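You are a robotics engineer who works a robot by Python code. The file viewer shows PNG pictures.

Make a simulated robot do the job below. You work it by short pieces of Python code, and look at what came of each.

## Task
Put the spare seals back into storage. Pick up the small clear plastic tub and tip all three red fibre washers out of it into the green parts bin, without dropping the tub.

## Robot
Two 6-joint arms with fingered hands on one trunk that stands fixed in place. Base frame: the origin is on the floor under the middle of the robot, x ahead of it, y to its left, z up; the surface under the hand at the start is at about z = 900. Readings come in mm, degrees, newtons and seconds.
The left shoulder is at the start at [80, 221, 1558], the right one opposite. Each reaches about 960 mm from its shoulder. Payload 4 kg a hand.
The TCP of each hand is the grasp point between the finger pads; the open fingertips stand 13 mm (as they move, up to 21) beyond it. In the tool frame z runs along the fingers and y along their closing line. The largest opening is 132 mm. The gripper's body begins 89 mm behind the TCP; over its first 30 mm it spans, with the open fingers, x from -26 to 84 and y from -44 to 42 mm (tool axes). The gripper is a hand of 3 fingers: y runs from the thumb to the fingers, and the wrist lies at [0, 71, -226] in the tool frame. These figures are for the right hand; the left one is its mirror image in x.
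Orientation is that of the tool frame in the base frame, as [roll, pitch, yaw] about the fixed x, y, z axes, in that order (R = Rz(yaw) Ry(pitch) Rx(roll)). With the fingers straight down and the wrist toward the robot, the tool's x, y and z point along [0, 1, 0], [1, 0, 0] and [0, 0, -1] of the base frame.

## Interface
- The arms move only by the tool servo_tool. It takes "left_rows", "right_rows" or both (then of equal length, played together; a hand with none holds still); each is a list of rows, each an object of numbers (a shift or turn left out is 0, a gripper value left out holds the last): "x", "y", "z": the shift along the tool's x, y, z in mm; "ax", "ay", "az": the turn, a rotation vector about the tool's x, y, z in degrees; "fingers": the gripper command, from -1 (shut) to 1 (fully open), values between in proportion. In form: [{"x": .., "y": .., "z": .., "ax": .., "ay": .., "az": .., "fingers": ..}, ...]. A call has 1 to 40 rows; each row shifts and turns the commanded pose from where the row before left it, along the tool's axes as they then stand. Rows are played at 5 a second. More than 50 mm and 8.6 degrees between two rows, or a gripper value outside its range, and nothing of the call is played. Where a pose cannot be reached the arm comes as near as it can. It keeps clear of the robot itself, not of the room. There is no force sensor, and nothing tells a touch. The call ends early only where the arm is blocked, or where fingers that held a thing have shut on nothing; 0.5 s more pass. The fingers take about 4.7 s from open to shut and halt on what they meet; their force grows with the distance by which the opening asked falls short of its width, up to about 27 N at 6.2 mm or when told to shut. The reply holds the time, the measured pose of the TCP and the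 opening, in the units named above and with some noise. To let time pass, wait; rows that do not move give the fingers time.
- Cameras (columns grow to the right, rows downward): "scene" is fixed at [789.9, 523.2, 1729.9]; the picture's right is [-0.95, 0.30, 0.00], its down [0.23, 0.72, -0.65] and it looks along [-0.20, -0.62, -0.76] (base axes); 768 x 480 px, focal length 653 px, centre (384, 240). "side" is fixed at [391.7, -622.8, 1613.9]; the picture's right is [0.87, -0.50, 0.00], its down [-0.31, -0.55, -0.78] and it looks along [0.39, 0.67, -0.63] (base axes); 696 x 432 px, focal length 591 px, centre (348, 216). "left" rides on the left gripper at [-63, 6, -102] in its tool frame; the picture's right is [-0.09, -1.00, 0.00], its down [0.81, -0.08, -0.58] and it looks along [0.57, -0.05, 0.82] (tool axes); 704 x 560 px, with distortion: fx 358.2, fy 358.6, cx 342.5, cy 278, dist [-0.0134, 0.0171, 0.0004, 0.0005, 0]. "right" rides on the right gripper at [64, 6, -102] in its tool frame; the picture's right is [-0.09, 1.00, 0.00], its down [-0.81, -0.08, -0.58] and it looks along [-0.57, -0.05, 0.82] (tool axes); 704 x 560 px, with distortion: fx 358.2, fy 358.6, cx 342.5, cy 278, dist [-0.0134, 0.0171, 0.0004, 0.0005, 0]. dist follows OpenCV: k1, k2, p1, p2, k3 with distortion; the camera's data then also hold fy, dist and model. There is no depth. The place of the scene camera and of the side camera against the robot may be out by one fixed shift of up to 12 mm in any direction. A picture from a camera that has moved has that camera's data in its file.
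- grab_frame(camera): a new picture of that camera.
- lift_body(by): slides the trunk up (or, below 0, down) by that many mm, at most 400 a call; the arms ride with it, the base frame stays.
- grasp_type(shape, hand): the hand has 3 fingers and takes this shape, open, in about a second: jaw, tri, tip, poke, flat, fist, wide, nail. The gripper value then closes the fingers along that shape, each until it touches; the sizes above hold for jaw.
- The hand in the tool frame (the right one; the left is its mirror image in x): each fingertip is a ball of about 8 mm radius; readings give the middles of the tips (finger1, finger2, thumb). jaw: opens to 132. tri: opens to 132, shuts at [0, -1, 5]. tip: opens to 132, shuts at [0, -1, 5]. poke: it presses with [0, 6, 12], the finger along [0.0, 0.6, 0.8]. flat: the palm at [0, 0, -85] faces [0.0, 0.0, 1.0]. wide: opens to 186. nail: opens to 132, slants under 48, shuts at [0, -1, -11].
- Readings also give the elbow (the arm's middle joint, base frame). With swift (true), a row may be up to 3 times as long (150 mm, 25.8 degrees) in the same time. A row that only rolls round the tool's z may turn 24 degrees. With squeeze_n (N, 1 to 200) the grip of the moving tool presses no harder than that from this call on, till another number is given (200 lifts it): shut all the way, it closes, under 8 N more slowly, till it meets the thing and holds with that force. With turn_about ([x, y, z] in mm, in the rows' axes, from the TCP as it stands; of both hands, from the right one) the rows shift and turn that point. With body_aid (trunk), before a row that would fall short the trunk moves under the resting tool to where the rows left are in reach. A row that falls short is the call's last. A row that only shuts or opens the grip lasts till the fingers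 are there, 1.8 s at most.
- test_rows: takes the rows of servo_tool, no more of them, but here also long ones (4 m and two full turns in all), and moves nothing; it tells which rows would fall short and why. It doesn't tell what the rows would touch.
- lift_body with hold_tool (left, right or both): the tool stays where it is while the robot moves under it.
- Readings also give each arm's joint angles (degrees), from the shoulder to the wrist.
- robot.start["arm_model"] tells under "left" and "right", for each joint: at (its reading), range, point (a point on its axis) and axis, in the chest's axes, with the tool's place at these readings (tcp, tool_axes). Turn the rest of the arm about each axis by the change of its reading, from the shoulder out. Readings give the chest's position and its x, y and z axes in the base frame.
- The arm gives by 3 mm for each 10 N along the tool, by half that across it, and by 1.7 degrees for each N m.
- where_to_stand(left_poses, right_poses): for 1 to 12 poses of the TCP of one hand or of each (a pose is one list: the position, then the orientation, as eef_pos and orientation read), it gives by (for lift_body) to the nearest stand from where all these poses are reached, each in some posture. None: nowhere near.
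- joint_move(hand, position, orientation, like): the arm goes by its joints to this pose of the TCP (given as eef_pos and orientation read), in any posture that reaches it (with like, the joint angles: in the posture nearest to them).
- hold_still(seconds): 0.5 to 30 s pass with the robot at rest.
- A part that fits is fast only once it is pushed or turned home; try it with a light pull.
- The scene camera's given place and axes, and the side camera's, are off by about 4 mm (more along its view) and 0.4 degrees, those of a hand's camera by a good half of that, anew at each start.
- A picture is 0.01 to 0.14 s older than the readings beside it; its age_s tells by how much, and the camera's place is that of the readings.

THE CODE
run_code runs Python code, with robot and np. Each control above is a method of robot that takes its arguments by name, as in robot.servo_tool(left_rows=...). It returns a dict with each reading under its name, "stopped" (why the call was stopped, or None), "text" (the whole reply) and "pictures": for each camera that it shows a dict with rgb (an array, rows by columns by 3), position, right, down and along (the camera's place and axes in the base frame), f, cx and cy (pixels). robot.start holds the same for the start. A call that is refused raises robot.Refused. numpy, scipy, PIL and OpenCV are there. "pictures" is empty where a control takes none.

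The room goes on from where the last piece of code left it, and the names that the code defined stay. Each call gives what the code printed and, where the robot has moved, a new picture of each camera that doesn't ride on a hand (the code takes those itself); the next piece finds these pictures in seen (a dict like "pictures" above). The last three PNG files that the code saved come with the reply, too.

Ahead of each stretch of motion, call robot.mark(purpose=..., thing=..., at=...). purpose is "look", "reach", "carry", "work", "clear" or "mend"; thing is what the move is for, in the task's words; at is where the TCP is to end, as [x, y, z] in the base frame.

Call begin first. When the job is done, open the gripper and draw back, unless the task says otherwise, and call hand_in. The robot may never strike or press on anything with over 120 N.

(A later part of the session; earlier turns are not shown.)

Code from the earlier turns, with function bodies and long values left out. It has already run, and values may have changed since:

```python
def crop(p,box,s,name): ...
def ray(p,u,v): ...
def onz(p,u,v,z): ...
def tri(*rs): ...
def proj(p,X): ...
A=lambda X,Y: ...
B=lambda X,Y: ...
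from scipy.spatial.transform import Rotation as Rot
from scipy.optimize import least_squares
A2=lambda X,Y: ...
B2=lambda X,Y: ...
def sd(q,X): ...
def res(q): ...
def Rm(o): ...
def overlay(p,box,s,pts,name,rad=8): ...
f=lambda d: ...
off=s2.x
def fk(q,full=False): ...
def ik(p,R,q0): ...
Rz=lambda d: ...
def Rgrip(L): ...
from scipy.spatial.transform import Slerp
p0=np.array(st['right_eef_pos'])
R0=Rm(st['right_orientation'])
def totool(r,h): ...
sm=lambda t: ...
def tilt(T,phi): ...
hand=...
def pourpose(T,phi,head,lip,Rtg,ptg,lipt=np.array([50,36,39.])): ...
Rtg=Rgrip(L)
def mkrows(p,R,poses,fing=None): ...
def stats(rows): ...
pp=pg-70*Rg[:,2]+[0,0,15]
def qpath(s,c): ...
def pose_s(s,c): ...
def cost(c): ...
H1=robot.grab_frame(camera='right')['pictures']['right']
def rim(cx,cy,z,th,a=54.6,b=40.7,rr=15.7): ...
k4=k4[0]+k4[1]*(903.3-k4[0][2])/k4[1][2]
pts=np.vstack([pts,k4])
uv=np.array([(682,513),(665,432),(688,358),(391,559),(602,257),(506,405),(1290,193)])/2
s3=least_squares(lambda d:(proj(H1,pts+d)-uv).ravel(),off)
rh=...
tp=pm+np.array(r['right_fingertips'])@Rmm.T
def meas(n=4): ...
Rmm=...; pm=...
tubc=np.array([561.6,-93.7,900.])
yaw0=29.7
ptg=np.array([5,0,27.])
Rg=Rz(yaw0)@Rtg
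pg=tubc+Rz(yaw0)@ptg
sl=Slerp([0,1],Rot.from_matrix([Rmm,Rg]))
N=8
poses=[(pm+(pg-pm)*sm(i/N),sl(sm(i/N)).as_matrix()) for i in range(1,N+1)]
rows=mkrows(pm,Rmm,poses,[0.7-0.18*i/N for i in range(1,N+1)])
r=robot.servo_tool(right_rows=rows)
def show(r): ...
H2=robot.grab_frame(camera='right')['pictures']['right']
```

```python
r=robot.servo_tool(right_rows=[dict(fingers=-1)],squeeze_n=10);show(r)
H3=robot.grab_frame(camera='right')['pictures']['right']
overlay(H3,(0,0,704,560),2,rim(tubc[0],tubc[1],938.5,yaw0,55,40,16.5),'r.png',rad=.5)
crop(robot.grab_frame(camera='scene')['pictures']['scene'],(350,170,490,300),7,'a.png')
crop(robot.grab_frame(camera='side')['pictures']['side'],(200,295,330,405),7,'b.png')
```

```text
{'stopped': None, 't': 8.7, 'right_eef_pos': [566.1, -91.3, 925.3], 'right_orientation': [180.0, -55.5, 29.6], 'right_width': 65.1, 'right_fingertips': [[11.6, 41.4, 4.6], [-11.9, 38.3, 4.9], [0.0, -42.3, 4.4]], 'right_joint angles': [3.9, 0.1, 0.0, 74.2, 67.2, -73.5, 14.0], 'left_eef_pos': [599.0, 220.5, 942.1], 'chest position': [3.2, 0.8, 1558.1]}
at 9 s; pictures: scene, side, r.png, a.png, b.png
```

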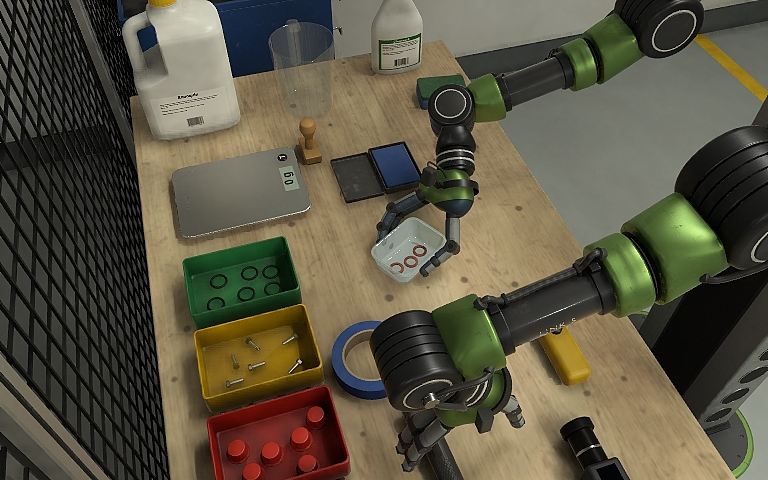

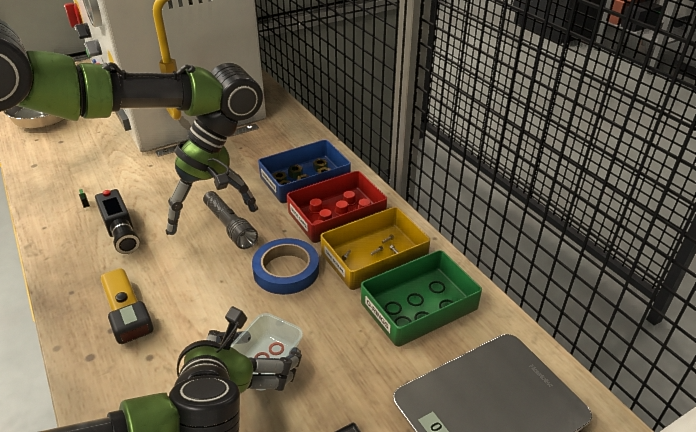

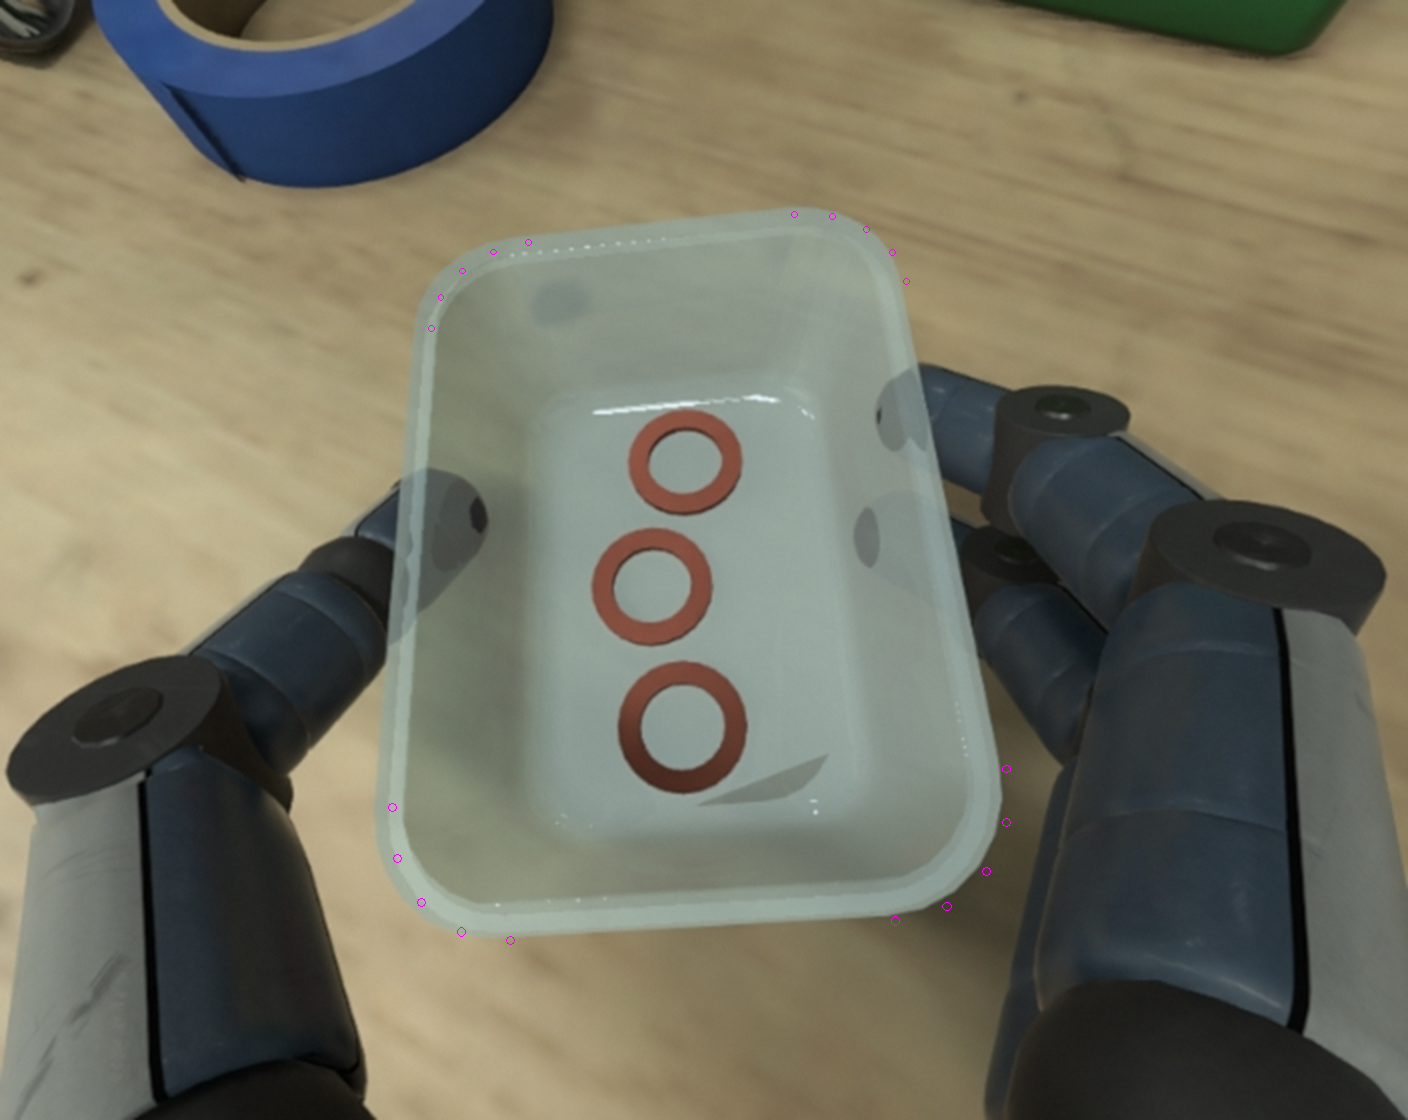

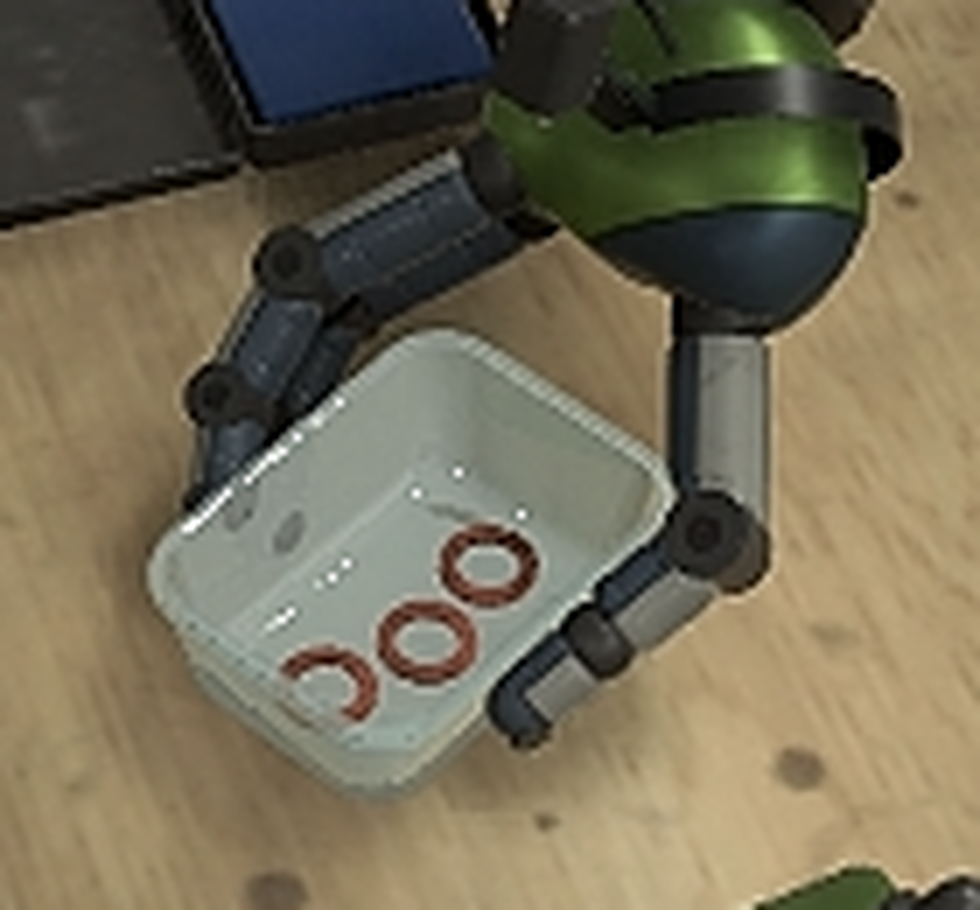

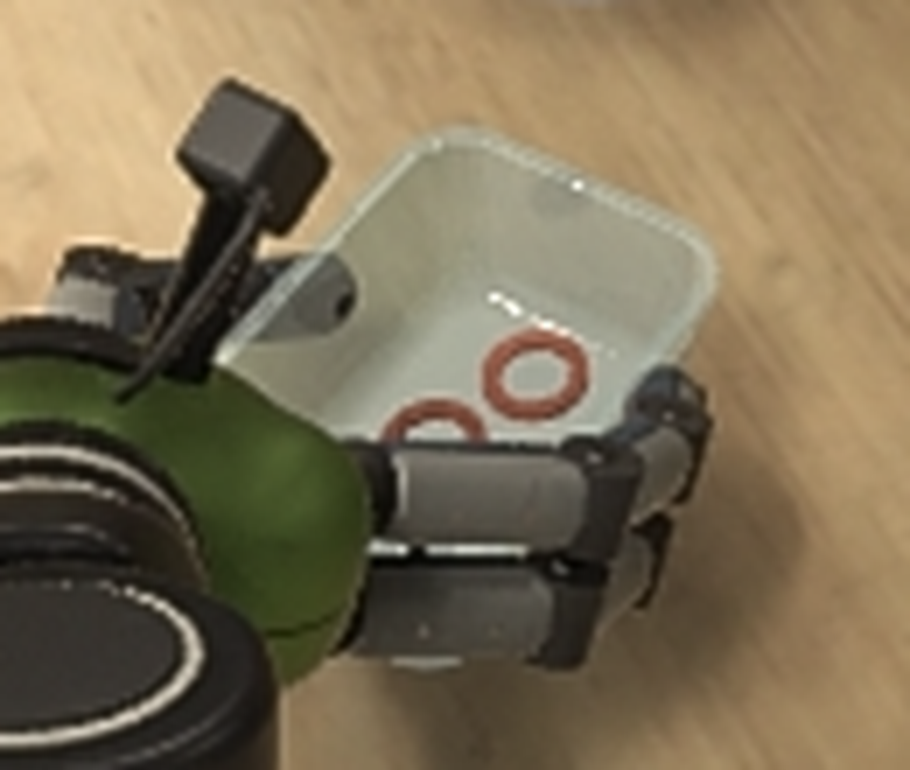

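```python
from scipy.interpolate import PchipInterpolator as PC
np.set_printoptions(precision=1,suppress=True)
off=np.array([7,4,-3.5])
pG=np.array(r['right_eef_pos']);RG=Rm(r['right_orientation']);qG=np.array(r['right_joint angles'])
Rtg=Rz(yaw0).T@RG;ptg=Rz(yaw0).T@(pG-tubc-[0,0,.5]);print(ptg)
Ts=[0,15,30,45,60,75,90,105,115,125,135]
fphi=PC(Ts,[78,76,72,68,62,55,48,43,41,40,40])
fhead=PC(Ts,[32,27,22,17,11,5,-1,-7,-10,-13,-15])
flz=PC(Ts,[1005,996,987,978,969,961,955,952,951,951,951])
flx=PC(Ts,[805,810,814,817,819,820,820,820,820,820,820])
fly=PC(Ts,[-100,-107,-113,-118,-122,-124,-125,-125,-125,-125,-125])
lipt=np.array([50,35,38.5])
def PP(T): return pourpose(T,float(fphi(T)),float(fhead(T)),np.array([flx(T),fly(T),flz(T)],float),Rtg,ptg,lipt)
tubpts=np.vstack([rim(0,0,38.5,0,55,40,16.5),rim(0,0,0,0,45,30,10)])
binrim=np.array([[x,y,945.] for x in np.linspace(742,902,40) for y in (-167,-59,-32)]+[[x,y,945.] for y in np.linspace(-167,75,60) for x in (742,902)])
hand=hand[:4]+[('th0',(0,-42,5),10),('th1',(0,-54,-14),12),('th2',(0,-62,-40),14),('f0',(12,42,5),10),('f1',(-12,40,5),10),('f2',(14,62,-40),14),('f3',(-14,62,-40),14)]
def clear(p,R):
    d=[(round(float(np.linalg.norm(binrim-(p+R@np.array(c)),axis=1).min()-rr)),nm) for nm,c,rr in hand];return min(d)
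q=qG
for T in Ts:
    p,R,o,Rt=PP(T);q,e=ik(p,R,q);n=Rt[:,2]
    print(T,p,q,round(e,1),'tub low',round((o+tubpts@Rt.T)[:,2].min()),clear(p,R),'open',round(np.degrees(np.arctan2(n[1],n[0]))))
pB,RB,_,_=PP(0)
def bez(P,s): P=np.array(P);return (1-s)**3*P[0]+3*s*(1-s)**2*P[1]+3*s*s*(1-s)*P[2]+s**3*P[3]
N=14;sl=Slerp([0,1],Rot.from_matrix([RG,RB]))
ctrl=[pG,pG+[0,0,75],pG+(pB-pG)*[.4,.4,1]+[0,0,8],pB]
carry=[(bez(ctrl,sm(i/N)),sl(sm((i-2)/(N-2))).as_matrix()) for i in range(1,N+1)]
print(np.array([c[0] for c in carry]))
rows=mkrows(pG,RG,carry);stats(rows)
tst=mkrows(pG,RG,carry+[PP(T)[:2] for T in np.linspace(5,130,26)]);stats(tst)
print(robot.test_rows(right_rows=tst)['text'])
```

```text
[ 5.1 -0.1 24.8]
0 [ 765.  -140.6  991.3] [  1.6  23.4   0.   54.2  67.  -52.8  27.7] 0.0 tub low 966 (26, 'f1') open 0
15 [ 771.1 -150.8  994.4] [ -0.8  24.2   0.   57.9  47.3 -53.2  36. ] 0.0 tub low 961 (33, 'th1') open 85
30 [ 778.8 -158.4  998.8] [ -3.1  27.1   0.   57.4  30.2 -57.9  39.9] 0.0 tub low 958 (27, 'th1') open 86
45 [ 789.4 -163.2 1003.2] [ -5.   31.6   0.   53.1  16.7 -63.5  36.4] 0.0 tub low 958 (23, 'th1') open 91
60 [ 803.  -163.4 1007.3] [ -6.7  37.3   0.   45.2   4.5 -67.9  26.9] 0.0 tub low 959 (22, 'th0') open 100
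75 [ 817.9 -155.9 1010.1] [ -7.9  41.9   0.   37.2  -7.9 -67.3   9.8] 0.0 tub low 961 (20, 'th0') open 118
90 [ 823.4 -141.5 1011.2] [ -9.4  39.6   0.   38.9 -21.  -61.8  -6.4] 0.0 tub low 955 (22, 'th1') open 138
105 [ 816.2 -128.4 1010.4] [-12.1  33.4   0.   44.2 -36.7 -53.5  -6.4] 0.0 tub low 952 (24, 'th1') open 148
115 [ 808.4 -121.9 1008.4] [-14.2  30.5   0.   43.4 -51.4 -48.    4.1] 0.0 tub low 951 (24, 'th1') open 151
125 [ 800.3 -116.3 1005.5] [-16.6  31.    0.   35.7 -71.4 -46.   24.1] 0.0 tub low 951 (22, 'th2') open 151
135 [ 792.5 -111.4 1001. ] [-18.3  39.2   0.   12.1 -96.8 -49.2  54.1] 4.4 tub low 951 (16, 'th2') open 150
[[ 566.2  -91.3  928.5]
 [ 566.8  -91.5  937.1]
 [ 569.4  -92.1  948.8]
 [ 575.2  -93.6  961.5]
 [ 585.4  -96.1  973.2]
 [ 600.6  -99.9  982.7]
 [ 620.8 -104.9  989.4]
 [ 645.  -110.9  993.3]
 [ 671.8 -117.5  994.8]
 [ 699.  -124.3  994.7]
 [ 724.5 -130.6  993.7]
 [ 745.5 -135.8  992.6]
 [ 759.8 -139.4  991.6]
 [ 765.  -140.6  991.3]]
14 rows; max step 28.10024322275578 2.759970892007609
40 rows; max step 28.10024322275578 9.357082714449486
every row is in reach
right fingertips at the last pose, as now bent (base frame): [[800.0, -72.0, 1013.0], [803.0, -86.0, 1032.0], [799.0, -150.0, 982.0]]
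at 9 s; pictures: scene, side
```

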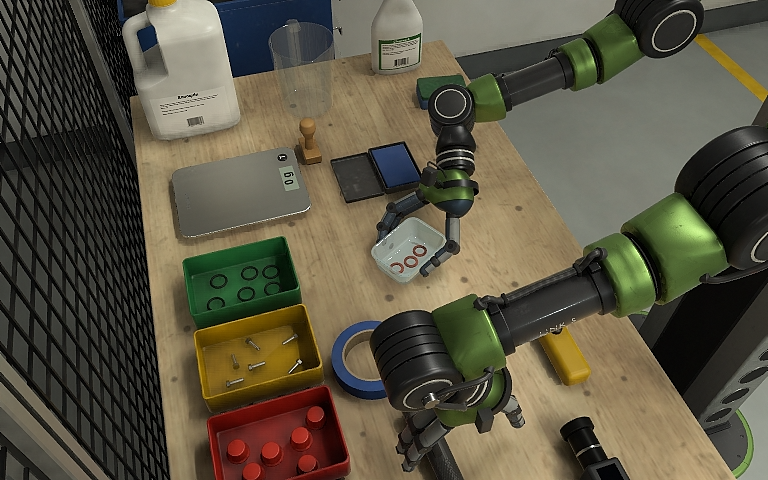

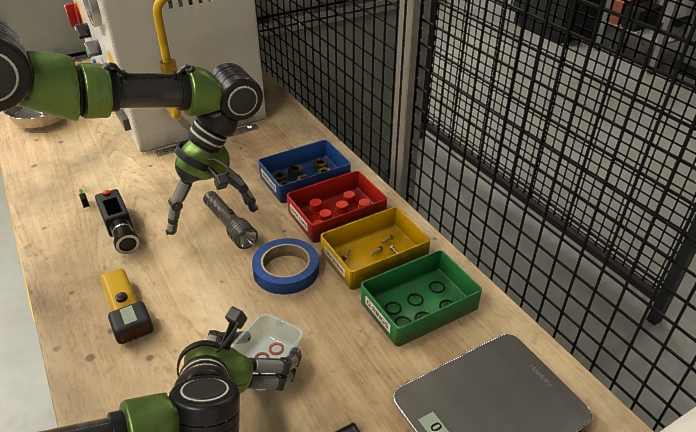

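```python
fly=PC(Ts,[-113,-115,-117,-119,-121,-123,-124,-124,-124,-124,-124])
pB,RB,_,_=PP(0)
sl=Slerp([0,1],Rot.from_matrix([RG,RB]))
ctrl=[pG,pG+[0,0,75],pG+(pB-pG)*[.4,.4,1]+[0,0,8],pB]
carry=[(bez(ctrl,sm(i/N)),sl(sm((i-2)/(N-2))).as_matrix()) for i in range(1,N+1)]
rows=mkrows(pG,RG,carry)
robot.mark(purpose='carry',thing='small clear plastic tub',at=pB.tolist())
r=robot.servo_tool(right_rows=rows);show(r);print(pB)
H4=robot.grab_frame(camera='right')['pictures']['right']
def tubnow(r):
    p=np.array(r['right_eef_pos']);R=Rm(r['right_orientation']);Rt=R@Rtg.T;return p-Rt@ptg,Rt
o,Rt=tubnow(r)
overlay(H4,(0,0,704,560),2,np.vstack([o+tubpts[:20]@Rt.T,binrim[::5]]),'r.png',rad=.5)
```

```text
{'stopped': None, 't': 12.0, 'right_eef_pos': [765.2, -153.8, 990.3], 'right_orientation': [-179.8, -55.5, 7.3], 'right_width': 64.5, 'right_fingertips': [[11.6, 41.4, 4.6], [-11.9, 38.3, 4.9], [0.0, -42.3, 4.4]], 'right_joint angles': [3.1, 22.6, 0.0, 55.8, 66.7, -54.6, 27.6], 'left_eef_pos': [599.3, 220.4, 942.0], 'chest position': [7.0, -0.0, 1558.3]}
[ 765.  -153.6  991.3]
at 12 s; pictures: scene, side, r.png
```

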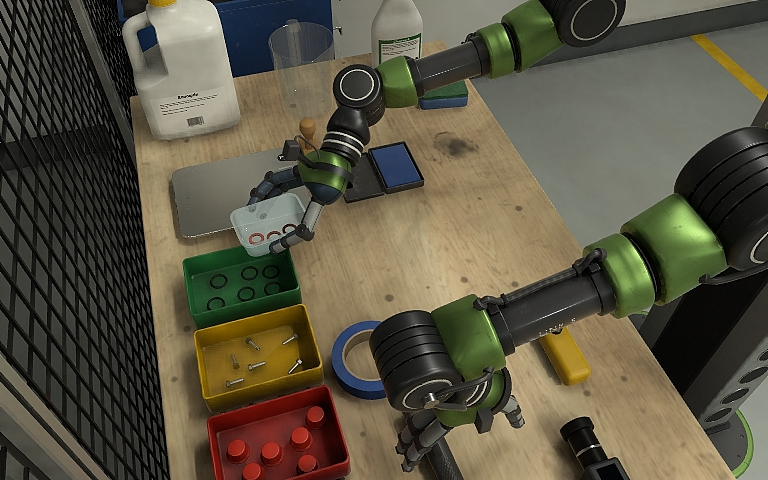

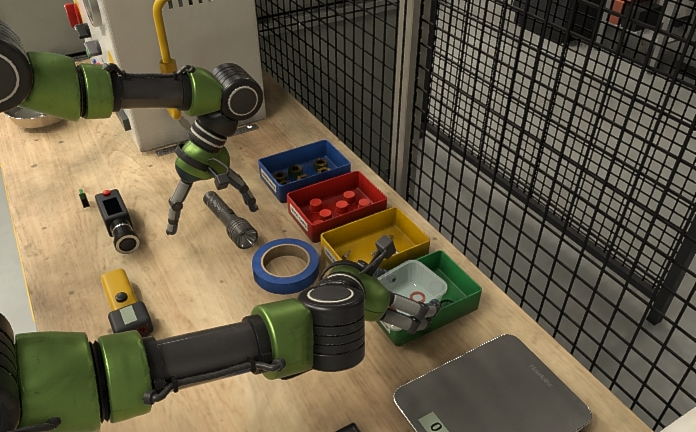

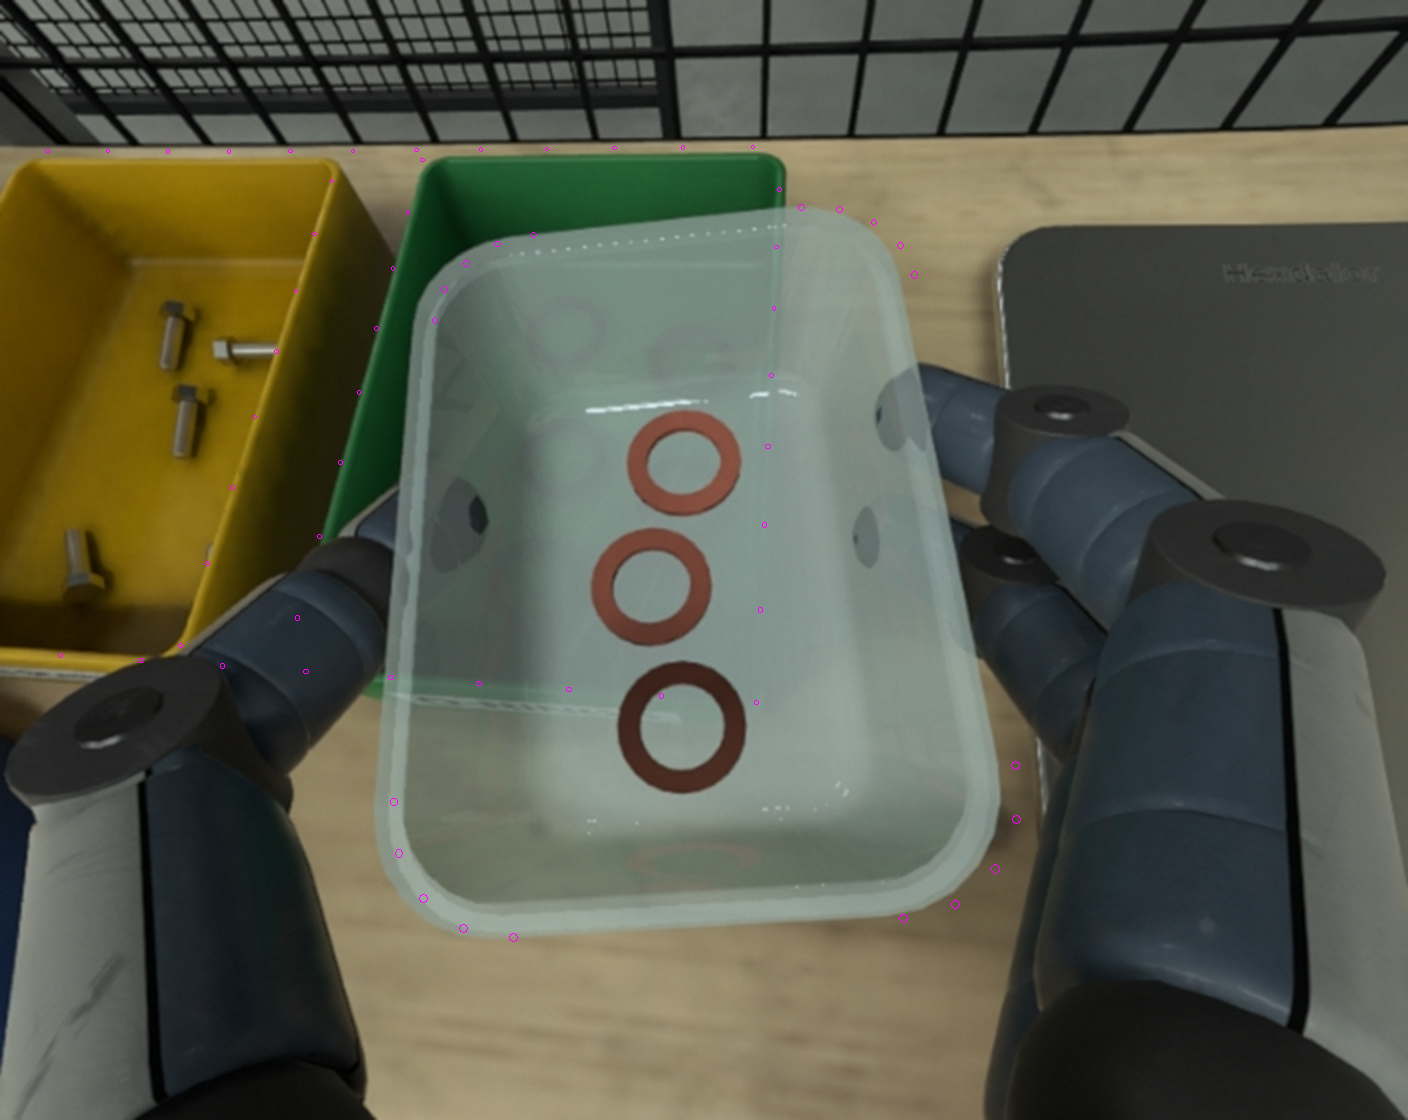

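```python
TT=np.linspace(0,135,271);RR=[PP(T)[1] for T in TT]
arc=np.r_[0,np.cumsum([np.degrees(Rot.from_matrix(a.T@b).magnitude()) for a,b in zip(RR,RR[1:])])]
def trap(n,k=3):
    v=np.minimum(1,np.minimum(np.arange(1,n+1),np.arange(n,0,-1))/k);return np.cumsum(v)/v.sum()
def Tseq(T0,T1,n,k=3):
    a0,a1=np.interp([T0,T1],TT,arc);return np.interp(a0+(a1-a0)*trap(n,k),arc,TT)
ps=[PP(T)[:2] for T in Tseq(0,80,17)]
rows=mkrows(pB,RB,ps);stats(rows)
robot.mark(purpose='work',thing='tip the red fibre washers out of the tub into the green parts bin',at=PP(122)[0].tolist())
r=robot.servo_tool(right_rows=rows);show(r);print(ps[-1][0])
H5=robot.grab_frame(camera='right')['pictures']['right']
o,Rt=tubnow(r);print('lip',o+Rt@lipt,'tilt',np.degrees(np.arccos(Rt[2,2])))
overlay(H5,(0,0,704,560),2,np.vstack([o+tubpts[:20]@Rt.T]),'r.png',rad=.5)
```

```text
17 rows; max step 4.921769772766274 6.919185050058948
{'stopped': None, 't': 16.4, 'right_eef_pos': [822.3, -150.4, 1009.5], 'right_orientation': [127.3, 11.4, 97.5], 'right_width': 64.5, 'right_fingertips': [[11.6, 41.4, 4.6], [-11.9, 38.3, 4.9], [0.0, -42.3, 4.4]], 'right_joint angles': [-8.6, 40.7, 0.0, 39.3, -12.2, -67.6, 3.2], 'left_eef_pos': [599.4, 220.7, 941.8], 'chest position': [7.5, 0.4, 1558.3]}
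[ 821.3 -150.6 1010.7]
lip [ 820.6 -123.5  957.4] tilt 80.00458418934845
at 16 s; pictures: scene, side, r.png
```

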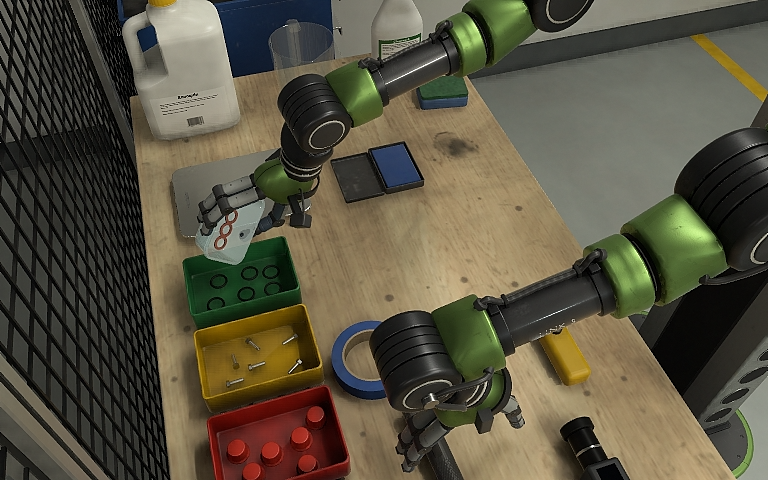

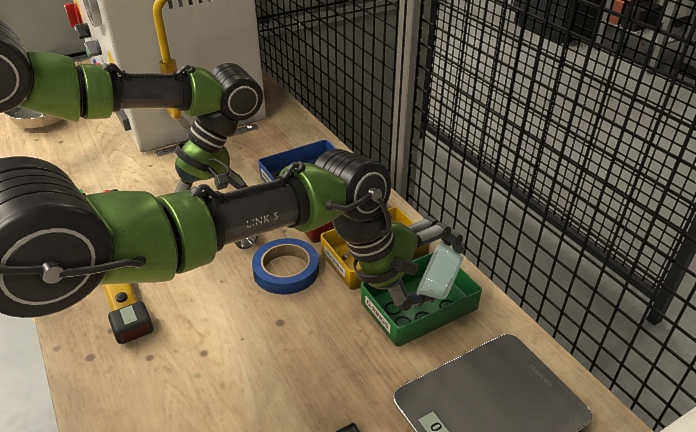

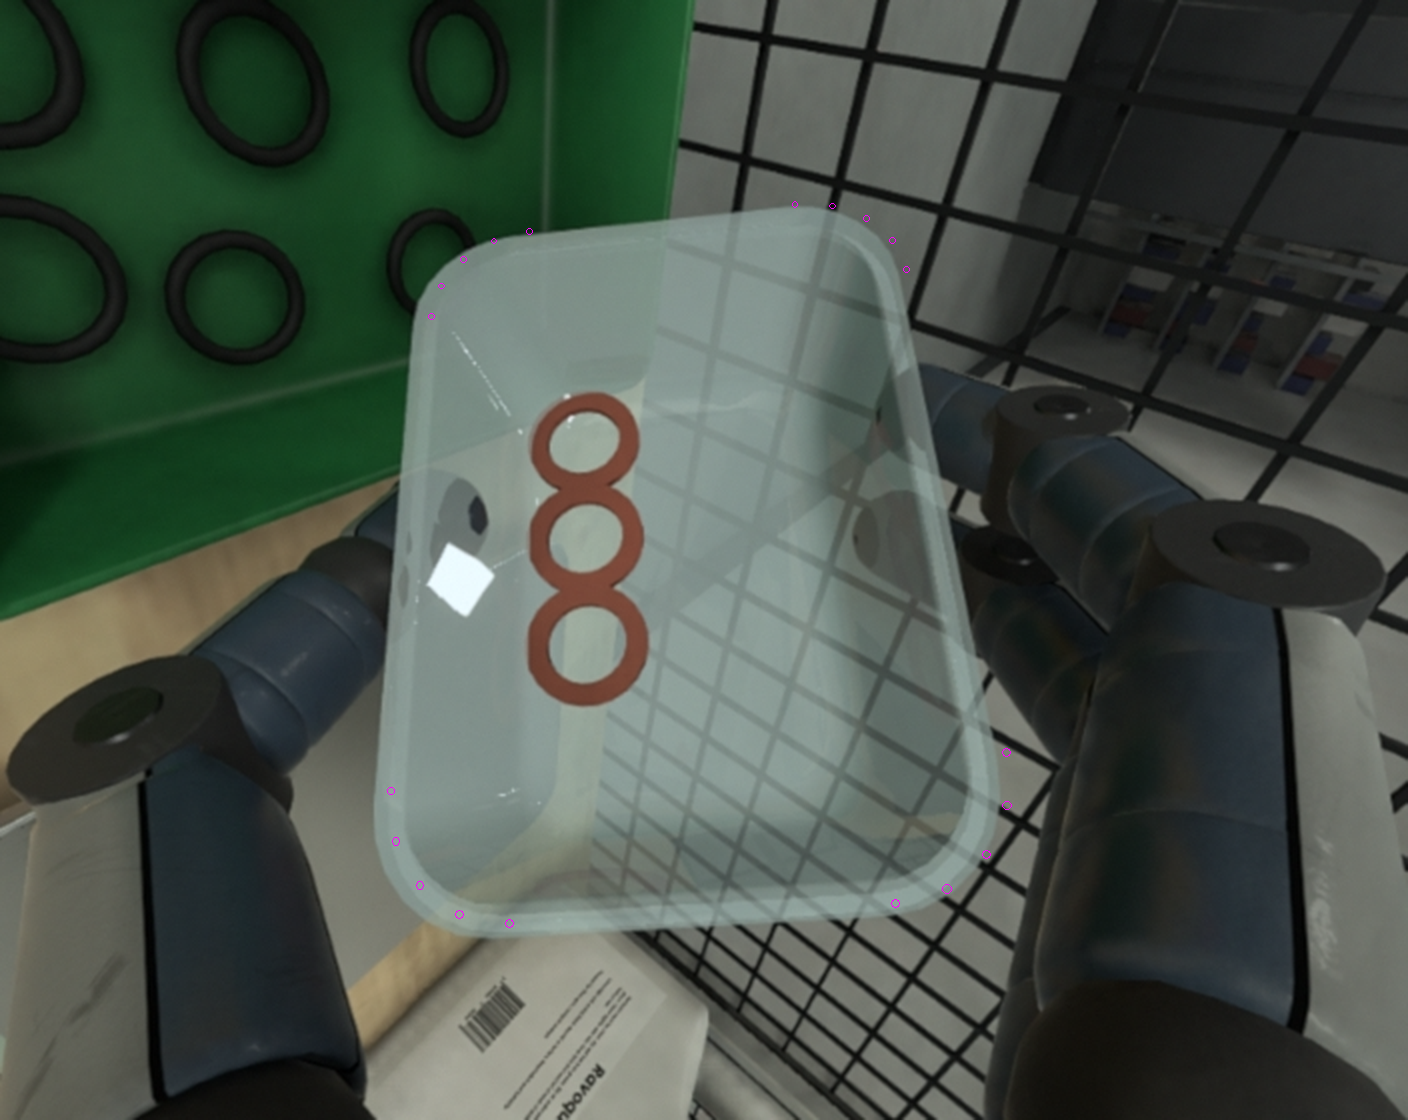

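```python
for T in [85,90,95,100,105,110,120]:
    p,R,o,Rt=PP(T)
    print(T,[(o+Rt@np.array(v)).round().tolist() for v in [(-10,38,38.5),(15,38,38.5),(50,35,38.5),(54,10,38.5)]],'n',Rt[:,2].round(2).tolist(),'a',Rt[:,0].round(2).tolist())
```

```text
85 [[786.0, -158.0, 993.0], [800.0, -144.0, 977.0], [820.0, -124.0, 957.0], [835.0, -112.0, 973.0]] n [-0.66, 0.75, 0.09] a [0.54, 0.55, -0.64]
90 [[789.0, -158.0, 993.0], [801.0, -145.0, 976.0], [820.0, -124.0, 955.0], [833.0, -109.0, 971.0]] n [-0.74, 0.68, 0.0] a [0.5, 0.55, -0.67]
95 [[789.0, -158.0, 993.0], [802.0, -144.0, 976.0], [820.0, -124.0, 954.0], [831.0, -107.0, 969.0]] n [-0.79, 0.61, -0.09] a [0.49, 0.53, -0.69]
100 [[789.0, -156.0, 993.0], [802.0, -144.0, 975.0], [820.0, -124.0, 953.0], [830.0, -106.0, 967.0]] n [-0.81, 0.56, -0.17] a [0.5, 0.51, -0.7]
105 [[788.0, -155.0, 992.0], [801.0, -143.0, 975.0], [820.0, -124.0, 952.0], [828.0, -104.0, 966.0]] n [-0.82, 0.51, -0.26] a [0.52, 0.48, -0.71]
110 [[786.0, -153.0, 991.0], [800.0, -142.0, 974.0], [820.0, -124.0, 951.0], [827.0, -103.0, 964.0]] n [-0.81, 0.47, -0.34] a [0.56, 0.45, -0.7]
120 [[781.0, -149.0, 989.0], [797.0, -140.0, 972.0], [820.0, -124.0, 951.0], [825.0, -102.0, 962.0]] n [-0.76, 0.42, -0.5] a [0.65, 0.38, -0.66]
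at 16 s; pictures: none, as the robot has not moved
```

```python
def PP2(T):
    p,R,o,Rt=PP(T);d=np.array([5,8,0.])*sm((T-80)/12);return p+d,R
ps=[PP2(T) for T in Tseq(80,122,16)]
rows=mkrows(*PP2(80),ps);stats(rows)
tx=robot.test_rows(right_rows=rows)['text'];print(tx,[clear(*x) for x in ps[::3]])
assert 'every row is in reach' in tx
robot.mark(purpose='work',thing='tip the red fibre washers out of the tub into the green parts bin',at=ps[-1][0].tolist())
r=robot.servo_tool(right_rows=rows);show(r);print(ps[-1][0])
H6=robot.grab_frame(camera='right')['pictures']['right']
o,Rt=tubnow(r);print('lip',o+Rt@lipt,'tilt',np.degrees(np.arccos(Rt[2,2])))
overlay(H6,(0,0,704,560),2,np.vstack([o+tubpts[:20]@Rt.T]),'r.png',rad=.5)
crop(robot.grab_frame(camera='scene')['pictures']['scene'],(170,190,350,350),6,'a.png')
crop(robot.grab_frame(camera='side')['pictures']['side'],(340,210,500,360),6,'b.png')
```

```text
16 rows; max step 4.764547298860495 3.828194041731936
every row is in reach
right fingertips at the last pose, as now bent (base frame): [[813.0, -67.0, 1018.0], [819.0, -82.0, 1036.0], [809.0, -143.0, 983.0]] [(20, 'th1'), (21, 'th1'), (23, 'th1'), (25, 'th1'), (25, 'th1'), (23, 'th2')]
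{'stopped': None, 't': 20.7, 'right_eef_pos': [807.7, -108.3, 1004.9], 'right_orientation': [113.2, 53.4, 113.4], 'right_width': 64.5, 'right_fingertips': [[11.6, 41.4, 4.6], [-11.9, 38.3, 4.9], [0.0, -42.3, 4.4]], 'right_joint angles': [-16.7, 31.5, 0.0, 37.2, -65.6, -46.5, 18.6], 'left_eef_pos': [599.3, 220.9, 941.8], 'chest position': [4.7, 0.8, 1559.0]}
[ 807.7 -108.8 1006.6]
lip [ 824.9 -115.4  949.3] tilt 121.91000412155525
at 21 s; pictures: scene, side, r.png, a.png, b.png
```

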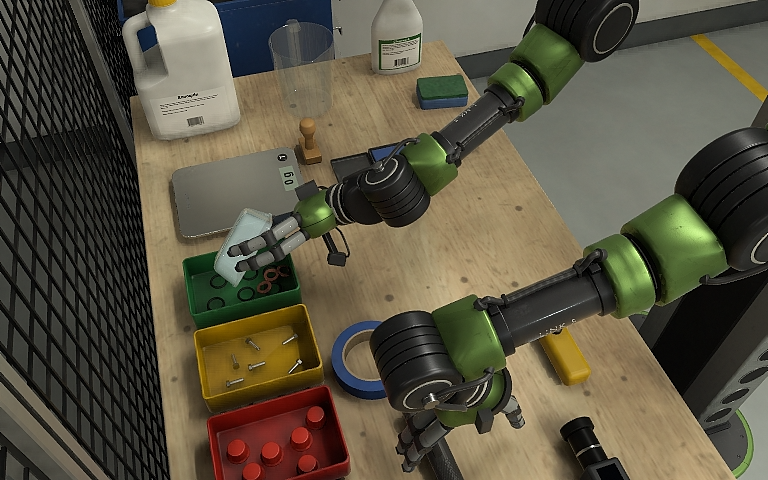

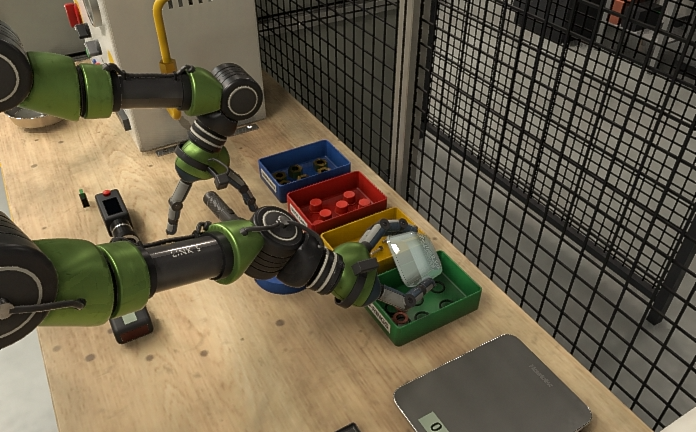

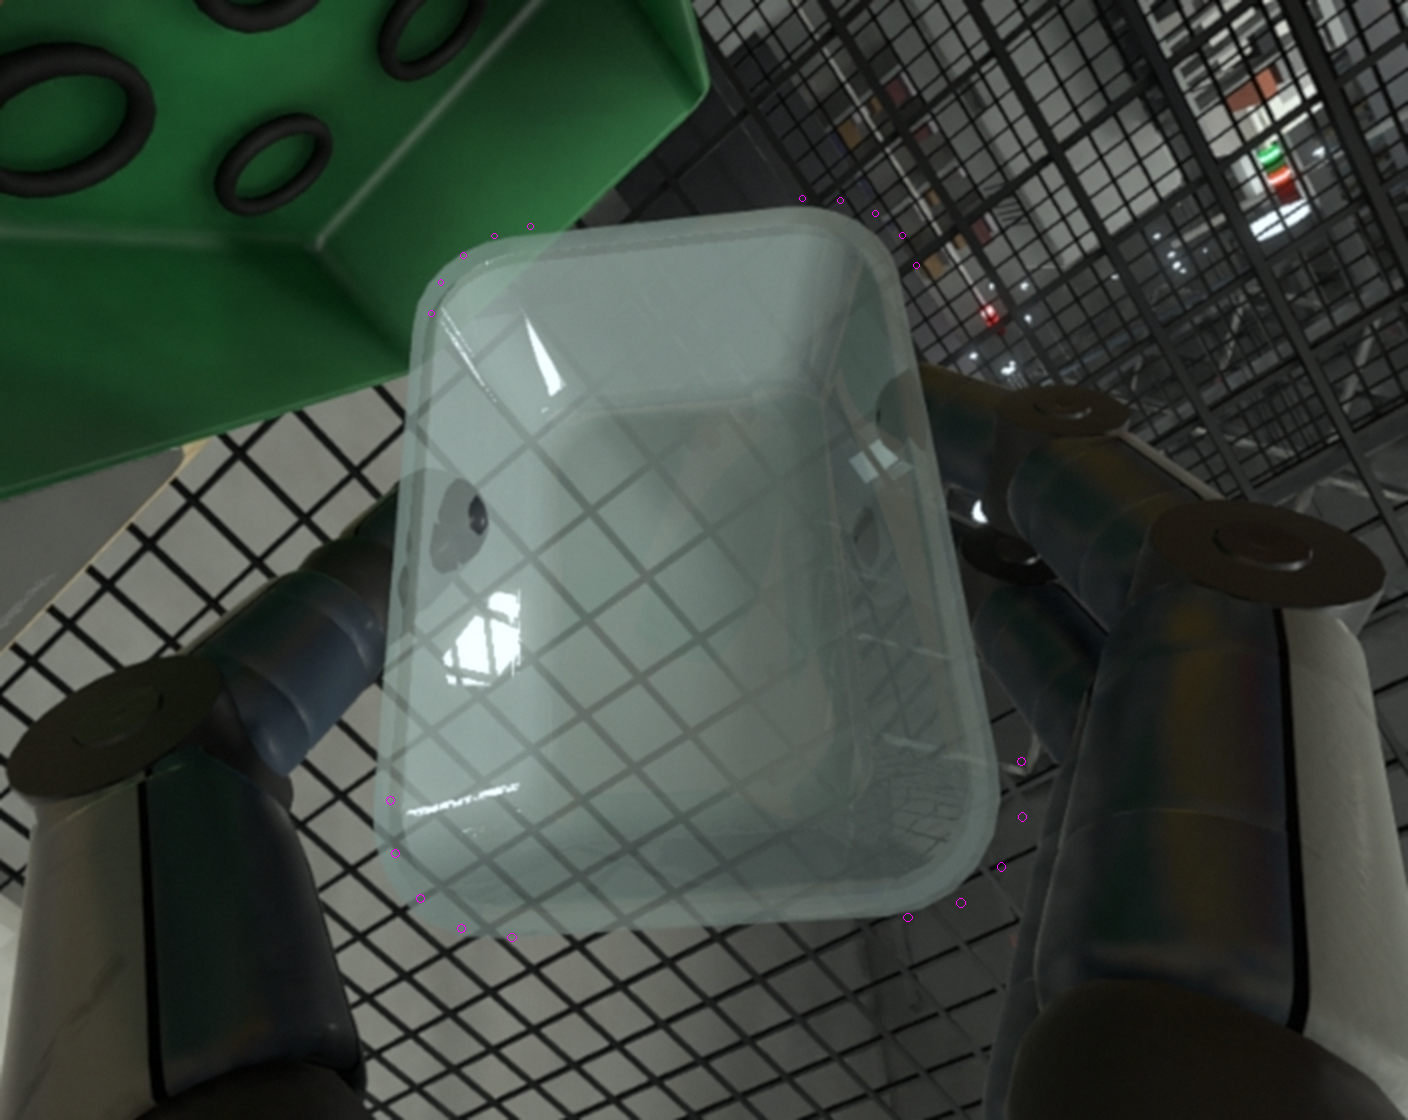

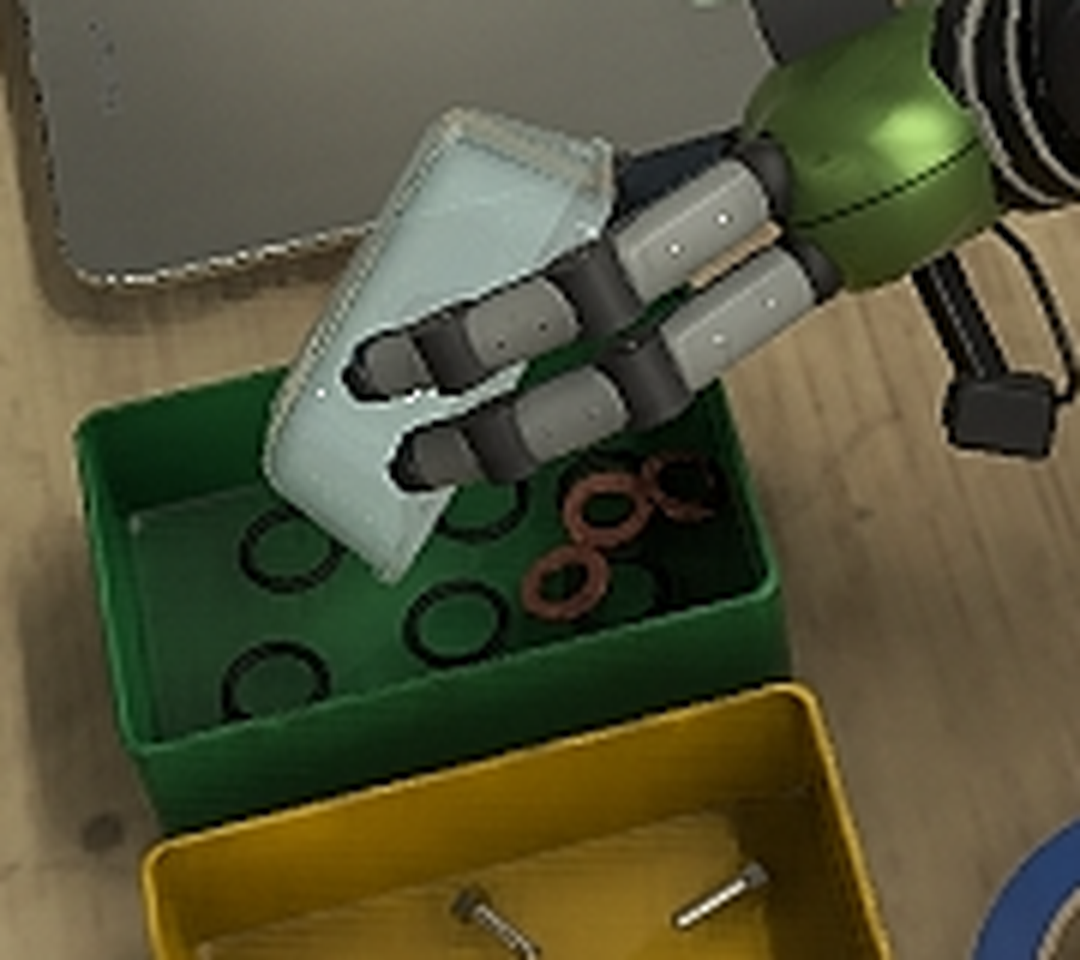

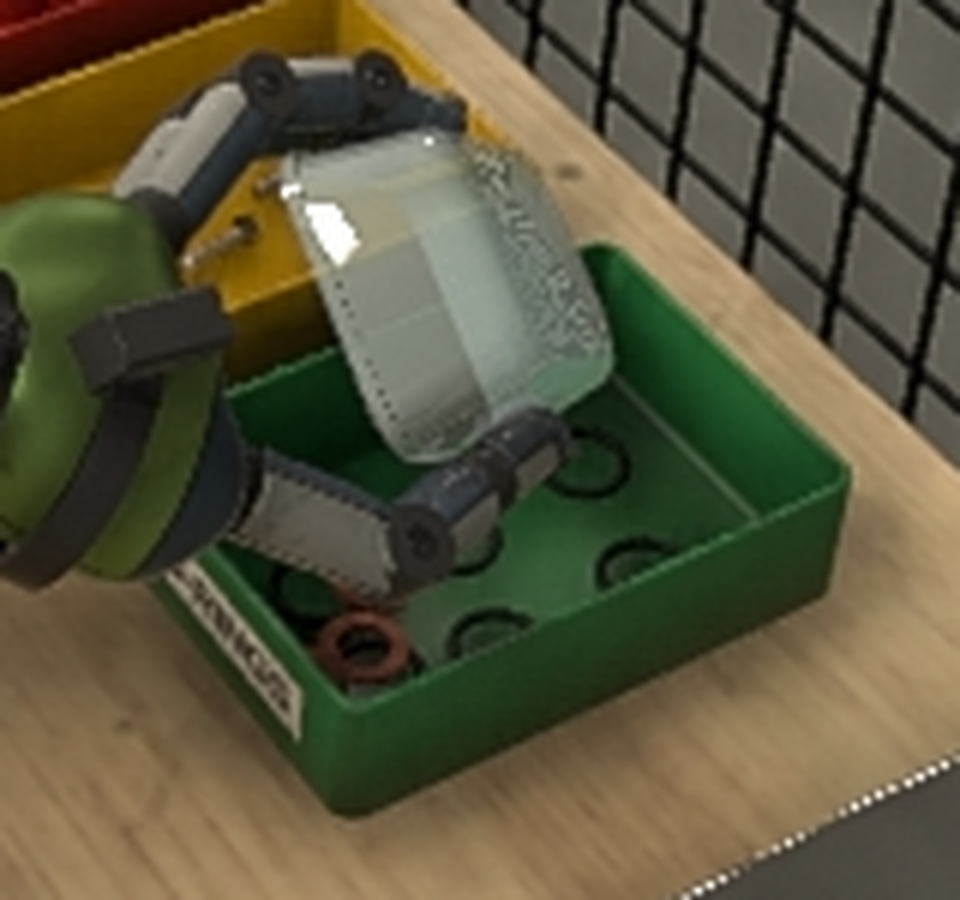

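```python
pC=np.array(r['right_eef_pos']);RC=Rm(r['right_orientation']);q=np.array(r['right_joint angles'])
print(np.degrees(Rot.from_matrix(RC.T@RG).as_rotvec()))
sl=Slerp([0,1],Rot.from_matrix([RC,RG]))
N=32;NR=26
sr=np.r_[trap(NR,3),np.ones(N-NR)]
pE=pG+[0,0,-0.3]
ctrl=[pC,pC+[-110,0,25],pE+[0,0,105],pE]
u=np.linspace(0,1,400);B_=np.array([bez(ctrl,x) for x in u]);al=np.r_[0,np.cumsum(np.linalg.norm(np.diff(B_,axis=0),axis=1))]
v=np.minimum(1,np.minimum(np.arange(1,N+1)/3,np.arange(N,0,-1)/7));sp=np.interp(np.cumsum(v)/v.sum()*al[-1],al,u)
back=[(bez(ctrl,a),sl(min(1,b)).as_matrix()) for a,b in zip(sp,sr)]
for p,R in back:
    q,e=ik(p,R,q);Rt=R@Rtg.T;o=p-Rt@ptg;X=o+tubpts@Rt.T
    print(p,q,round(e,1),'tub low',round(X[:,2].min()),'to bin',round(np.linalg.norm(X[:,None]-binrim[None],axis=2).min()),clear(p,R),'tilt',round(np.degrees(np.arccos(min(1,Rt[2,2])))))
rows=mkrows(pC,RC,back);stats(rows)
print(robot.test_rows(right_rows=rows)['text'])
```

```text
[ 33.5  20.3 131.1]
[ 804.3 -108.3 1005.7] [-16.7  31.6   0.   37.5 -63.  -46.7  17.6] 0.0 tub low 949 to bin 35 (21, 'th2') tilt 121
[ 797.4 -108.3 1007.2] [-16.7  29.3   0.   43.  -56.5 -48.5  13.6] 0.0 tub low 950 to bin 39 (21, 'th2') tilt 118
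[ 787.1 -108.1 1009.2] [-16.6  26.5   0.   49.8 -48.1 -51.4   9.3] 0.0 tub low 952 to bin 39 (20, 'th2') tilt 113
[ 776.7 -107.9 1011.1] [-16.5  24.3   0.   55.3 -40.9 -54.5   6.6] 0.0 tub low 954 to bin 36 (21, 'th1') tilt 109
[ 766.3 -107.6 1012.9] [-16.2  22.5   0.   60.1 -34.4 -57.6   4.9] 0.0 tub low 956 to bin 29 (19, 'th1') tilt 104
[ 755.9 -107.2 1014.4] [-15.8  20.8   0.   64.4 -28.5 -60.7   4.1] 0.0 tub low 958 to bin 21 (22, 'th1') tilt 99
[ 745.5 -106.8 1015.7] [-15.3  19.4   0.   68.1 -22.9 -63.7   3.8] 0.0 tub low 961 to bin 17 (24, 'th0') tilt 94
[ 735.  -106.3 1016.8] [-14.7  18.    0.   71.5 -17.7 -66.5   4.1] 0.0 tub low 963 to bin 19 (28, 'th0') tilt 89
[ 724.5 -105.7 1017.7] [-14.   16.7   0.   74.6 -12.6 -69.1   4.8] 0.0 tub low 966 to bin 25 (35, 'th0') tilt 84
[ 714.  -105.1 1018.3] [-13.2  15.5   0.   77.3  -7.7 -71.4   5.8] 0.0 tub low 969 to bin 28 (45, 'th0') tilt 79
[ 703.5 -104.4 1018.6] [-12.3  14.3   0.   79.8  -2.8 -73.5   7. ] 0.0 tub low 972 to bin 31 (55, 'th0') tilt 74
[ 693.  -103.7 1018.6] [-11.4  13.1   0.   82.    2.  -75.4   8.5] 0.0 tub low 972 to bin 37 (65, 'th0') tilt 69
[ 682.5 -102.9 1018.3] [-10.3  11.9   0.   84.    6.8 -76.9  10.1] 0.0 tub low 971 to bin 44 (76, 'th0') tilt 64
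[ 672.1 -102.1 1017.6] [ -9.3  10.7   0.   85.7  11.6 -78.2  11.8] 0.0 tub low 971 to bin 53 (86, 'th0') tilt 59
[ 661.6 -101.2 1016.4] [ -8.1   9.5   0.   87.1  16.4 -79.1  13.5] 0.0 tub low 970 to bin 62 (97, 'th0') tilt 53
[ 651.3 -100.3 1014.8] [ -6.9   8.2   0.   88.3  21.2 -79.8  15.1] 0.0 tub low 970 to bin 71 (101, 'f1') tilt 48
[ 641.   -99.4 1012.6] [ -5.7   7.    0.   89.2  26.  -80.1  16.7] 0.0 tub low 969 to bin 75 (103, 'f1') tilt 43
[ 630.9  -98.4 1009.8] [ -4.5   5.7   0.   89.8  30.8 -80.2  18.2] 0.0 tub low 967 to bin 80 (106, 'f1') tilt 37
[ 621.   -97.4 1006.3] [ -3.2   4.5   0.   90.   35.6 -80.1  19.4] 0.0 tub low 966 to bin 85 (110, 'f1') tilt 32
[ 611.5  -96.5 1002. ] [ -1.9   3.3   0.   89.9  40.5 -79.7  20.5] 0.0 tub low 963 to bin 91 (114, 'f1') tilt 27
[602.4 -95.5 996.7] [ -0.7   2.2   0.   89.3  45.4 -79.2  21.2] 0.0 tub low 960 to bin 97 (119, 'f1') tilt 21
[594.  -94.6 990.5] [  0.6   1.3   0.   88.2  50.3 -78.5  21.6] 0.0 tub low 957 to bin 103 (122, 'f0') tilt 16
[586.4 -93.7 983.2] [  1.8   0.5   0.   86.6  55.3 -77.8  21.6] 0.0 tub low 952 to bin 110 (125, 'f0') tilt 11
[579.9 -93.  975. ] [  2.9  -0.    0.   84.3  60.4 -77.1  21.2] 0.0 tub low 947 to bin 115 (127, 'f0') tilt 5
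[574.7 -92.4 965.9] [  3.6  -0.3   0.   82.1  63.9 -76.4  20.3] 0.0 tub low 940 to bin 116 (130, 'f0') tilt 2
[570.7 -91.9 956.1] [  4.   -0.4   0.   80.   65.9 -75.7  19. ] 0.0 tub low 931 to bin 117 (132, 'f0') tilt 0
[568.4 -91.6 947.4] [  3.9  -0.3   0.   78.4  66.3 -75.1  17.5] 0.0 tub low 923 to bin 118 (134, 'f0') tilt 0
[567.1 -91.4 940. ] [  3.9  -0.1   0.   76.9  66.6 -74.6  16.3] 0.0 tub low 915 to bin 118 (135, 'f0') tilt 0
[566.4 -91.3 934. ] [  3.9   0.1   0.   75.5  66.9 -74.1  15.3] 0.0 tub low 909 to bin 119 (135, 'f0') tilt 0
[566.2 -91.3 929.5] [  3.9   0.4   0.   74.5  67.1 -73.8  14.5] 0.0 tub low 905 to bin 119 (136, 'f0') tilt 0
[566.1 -91.3 926.5] [  3.9   0.5   0.   73.7  67.2 -73.6  13.9] 0.0 tub low 902 to bin 119 (136, 'f0') tilt 0
[566.1 -91.3 925. ] [  3.9   0.6   0.   73.3  67.3 -73.5  13.6] 0.0 tub low 900 to bin 119 (136, 'f0') tilt 0
32 rows; max step 10.532476825395381 5.700540416418262
every row is in reach
right fingertips at the last pose, as now bent (base frame): [[596.0, -121.0, 934.0], [583.0, -125.0, 914.0], [549.0, -52.0, 925.0]]
at 21 s; pictures: scene, side
```

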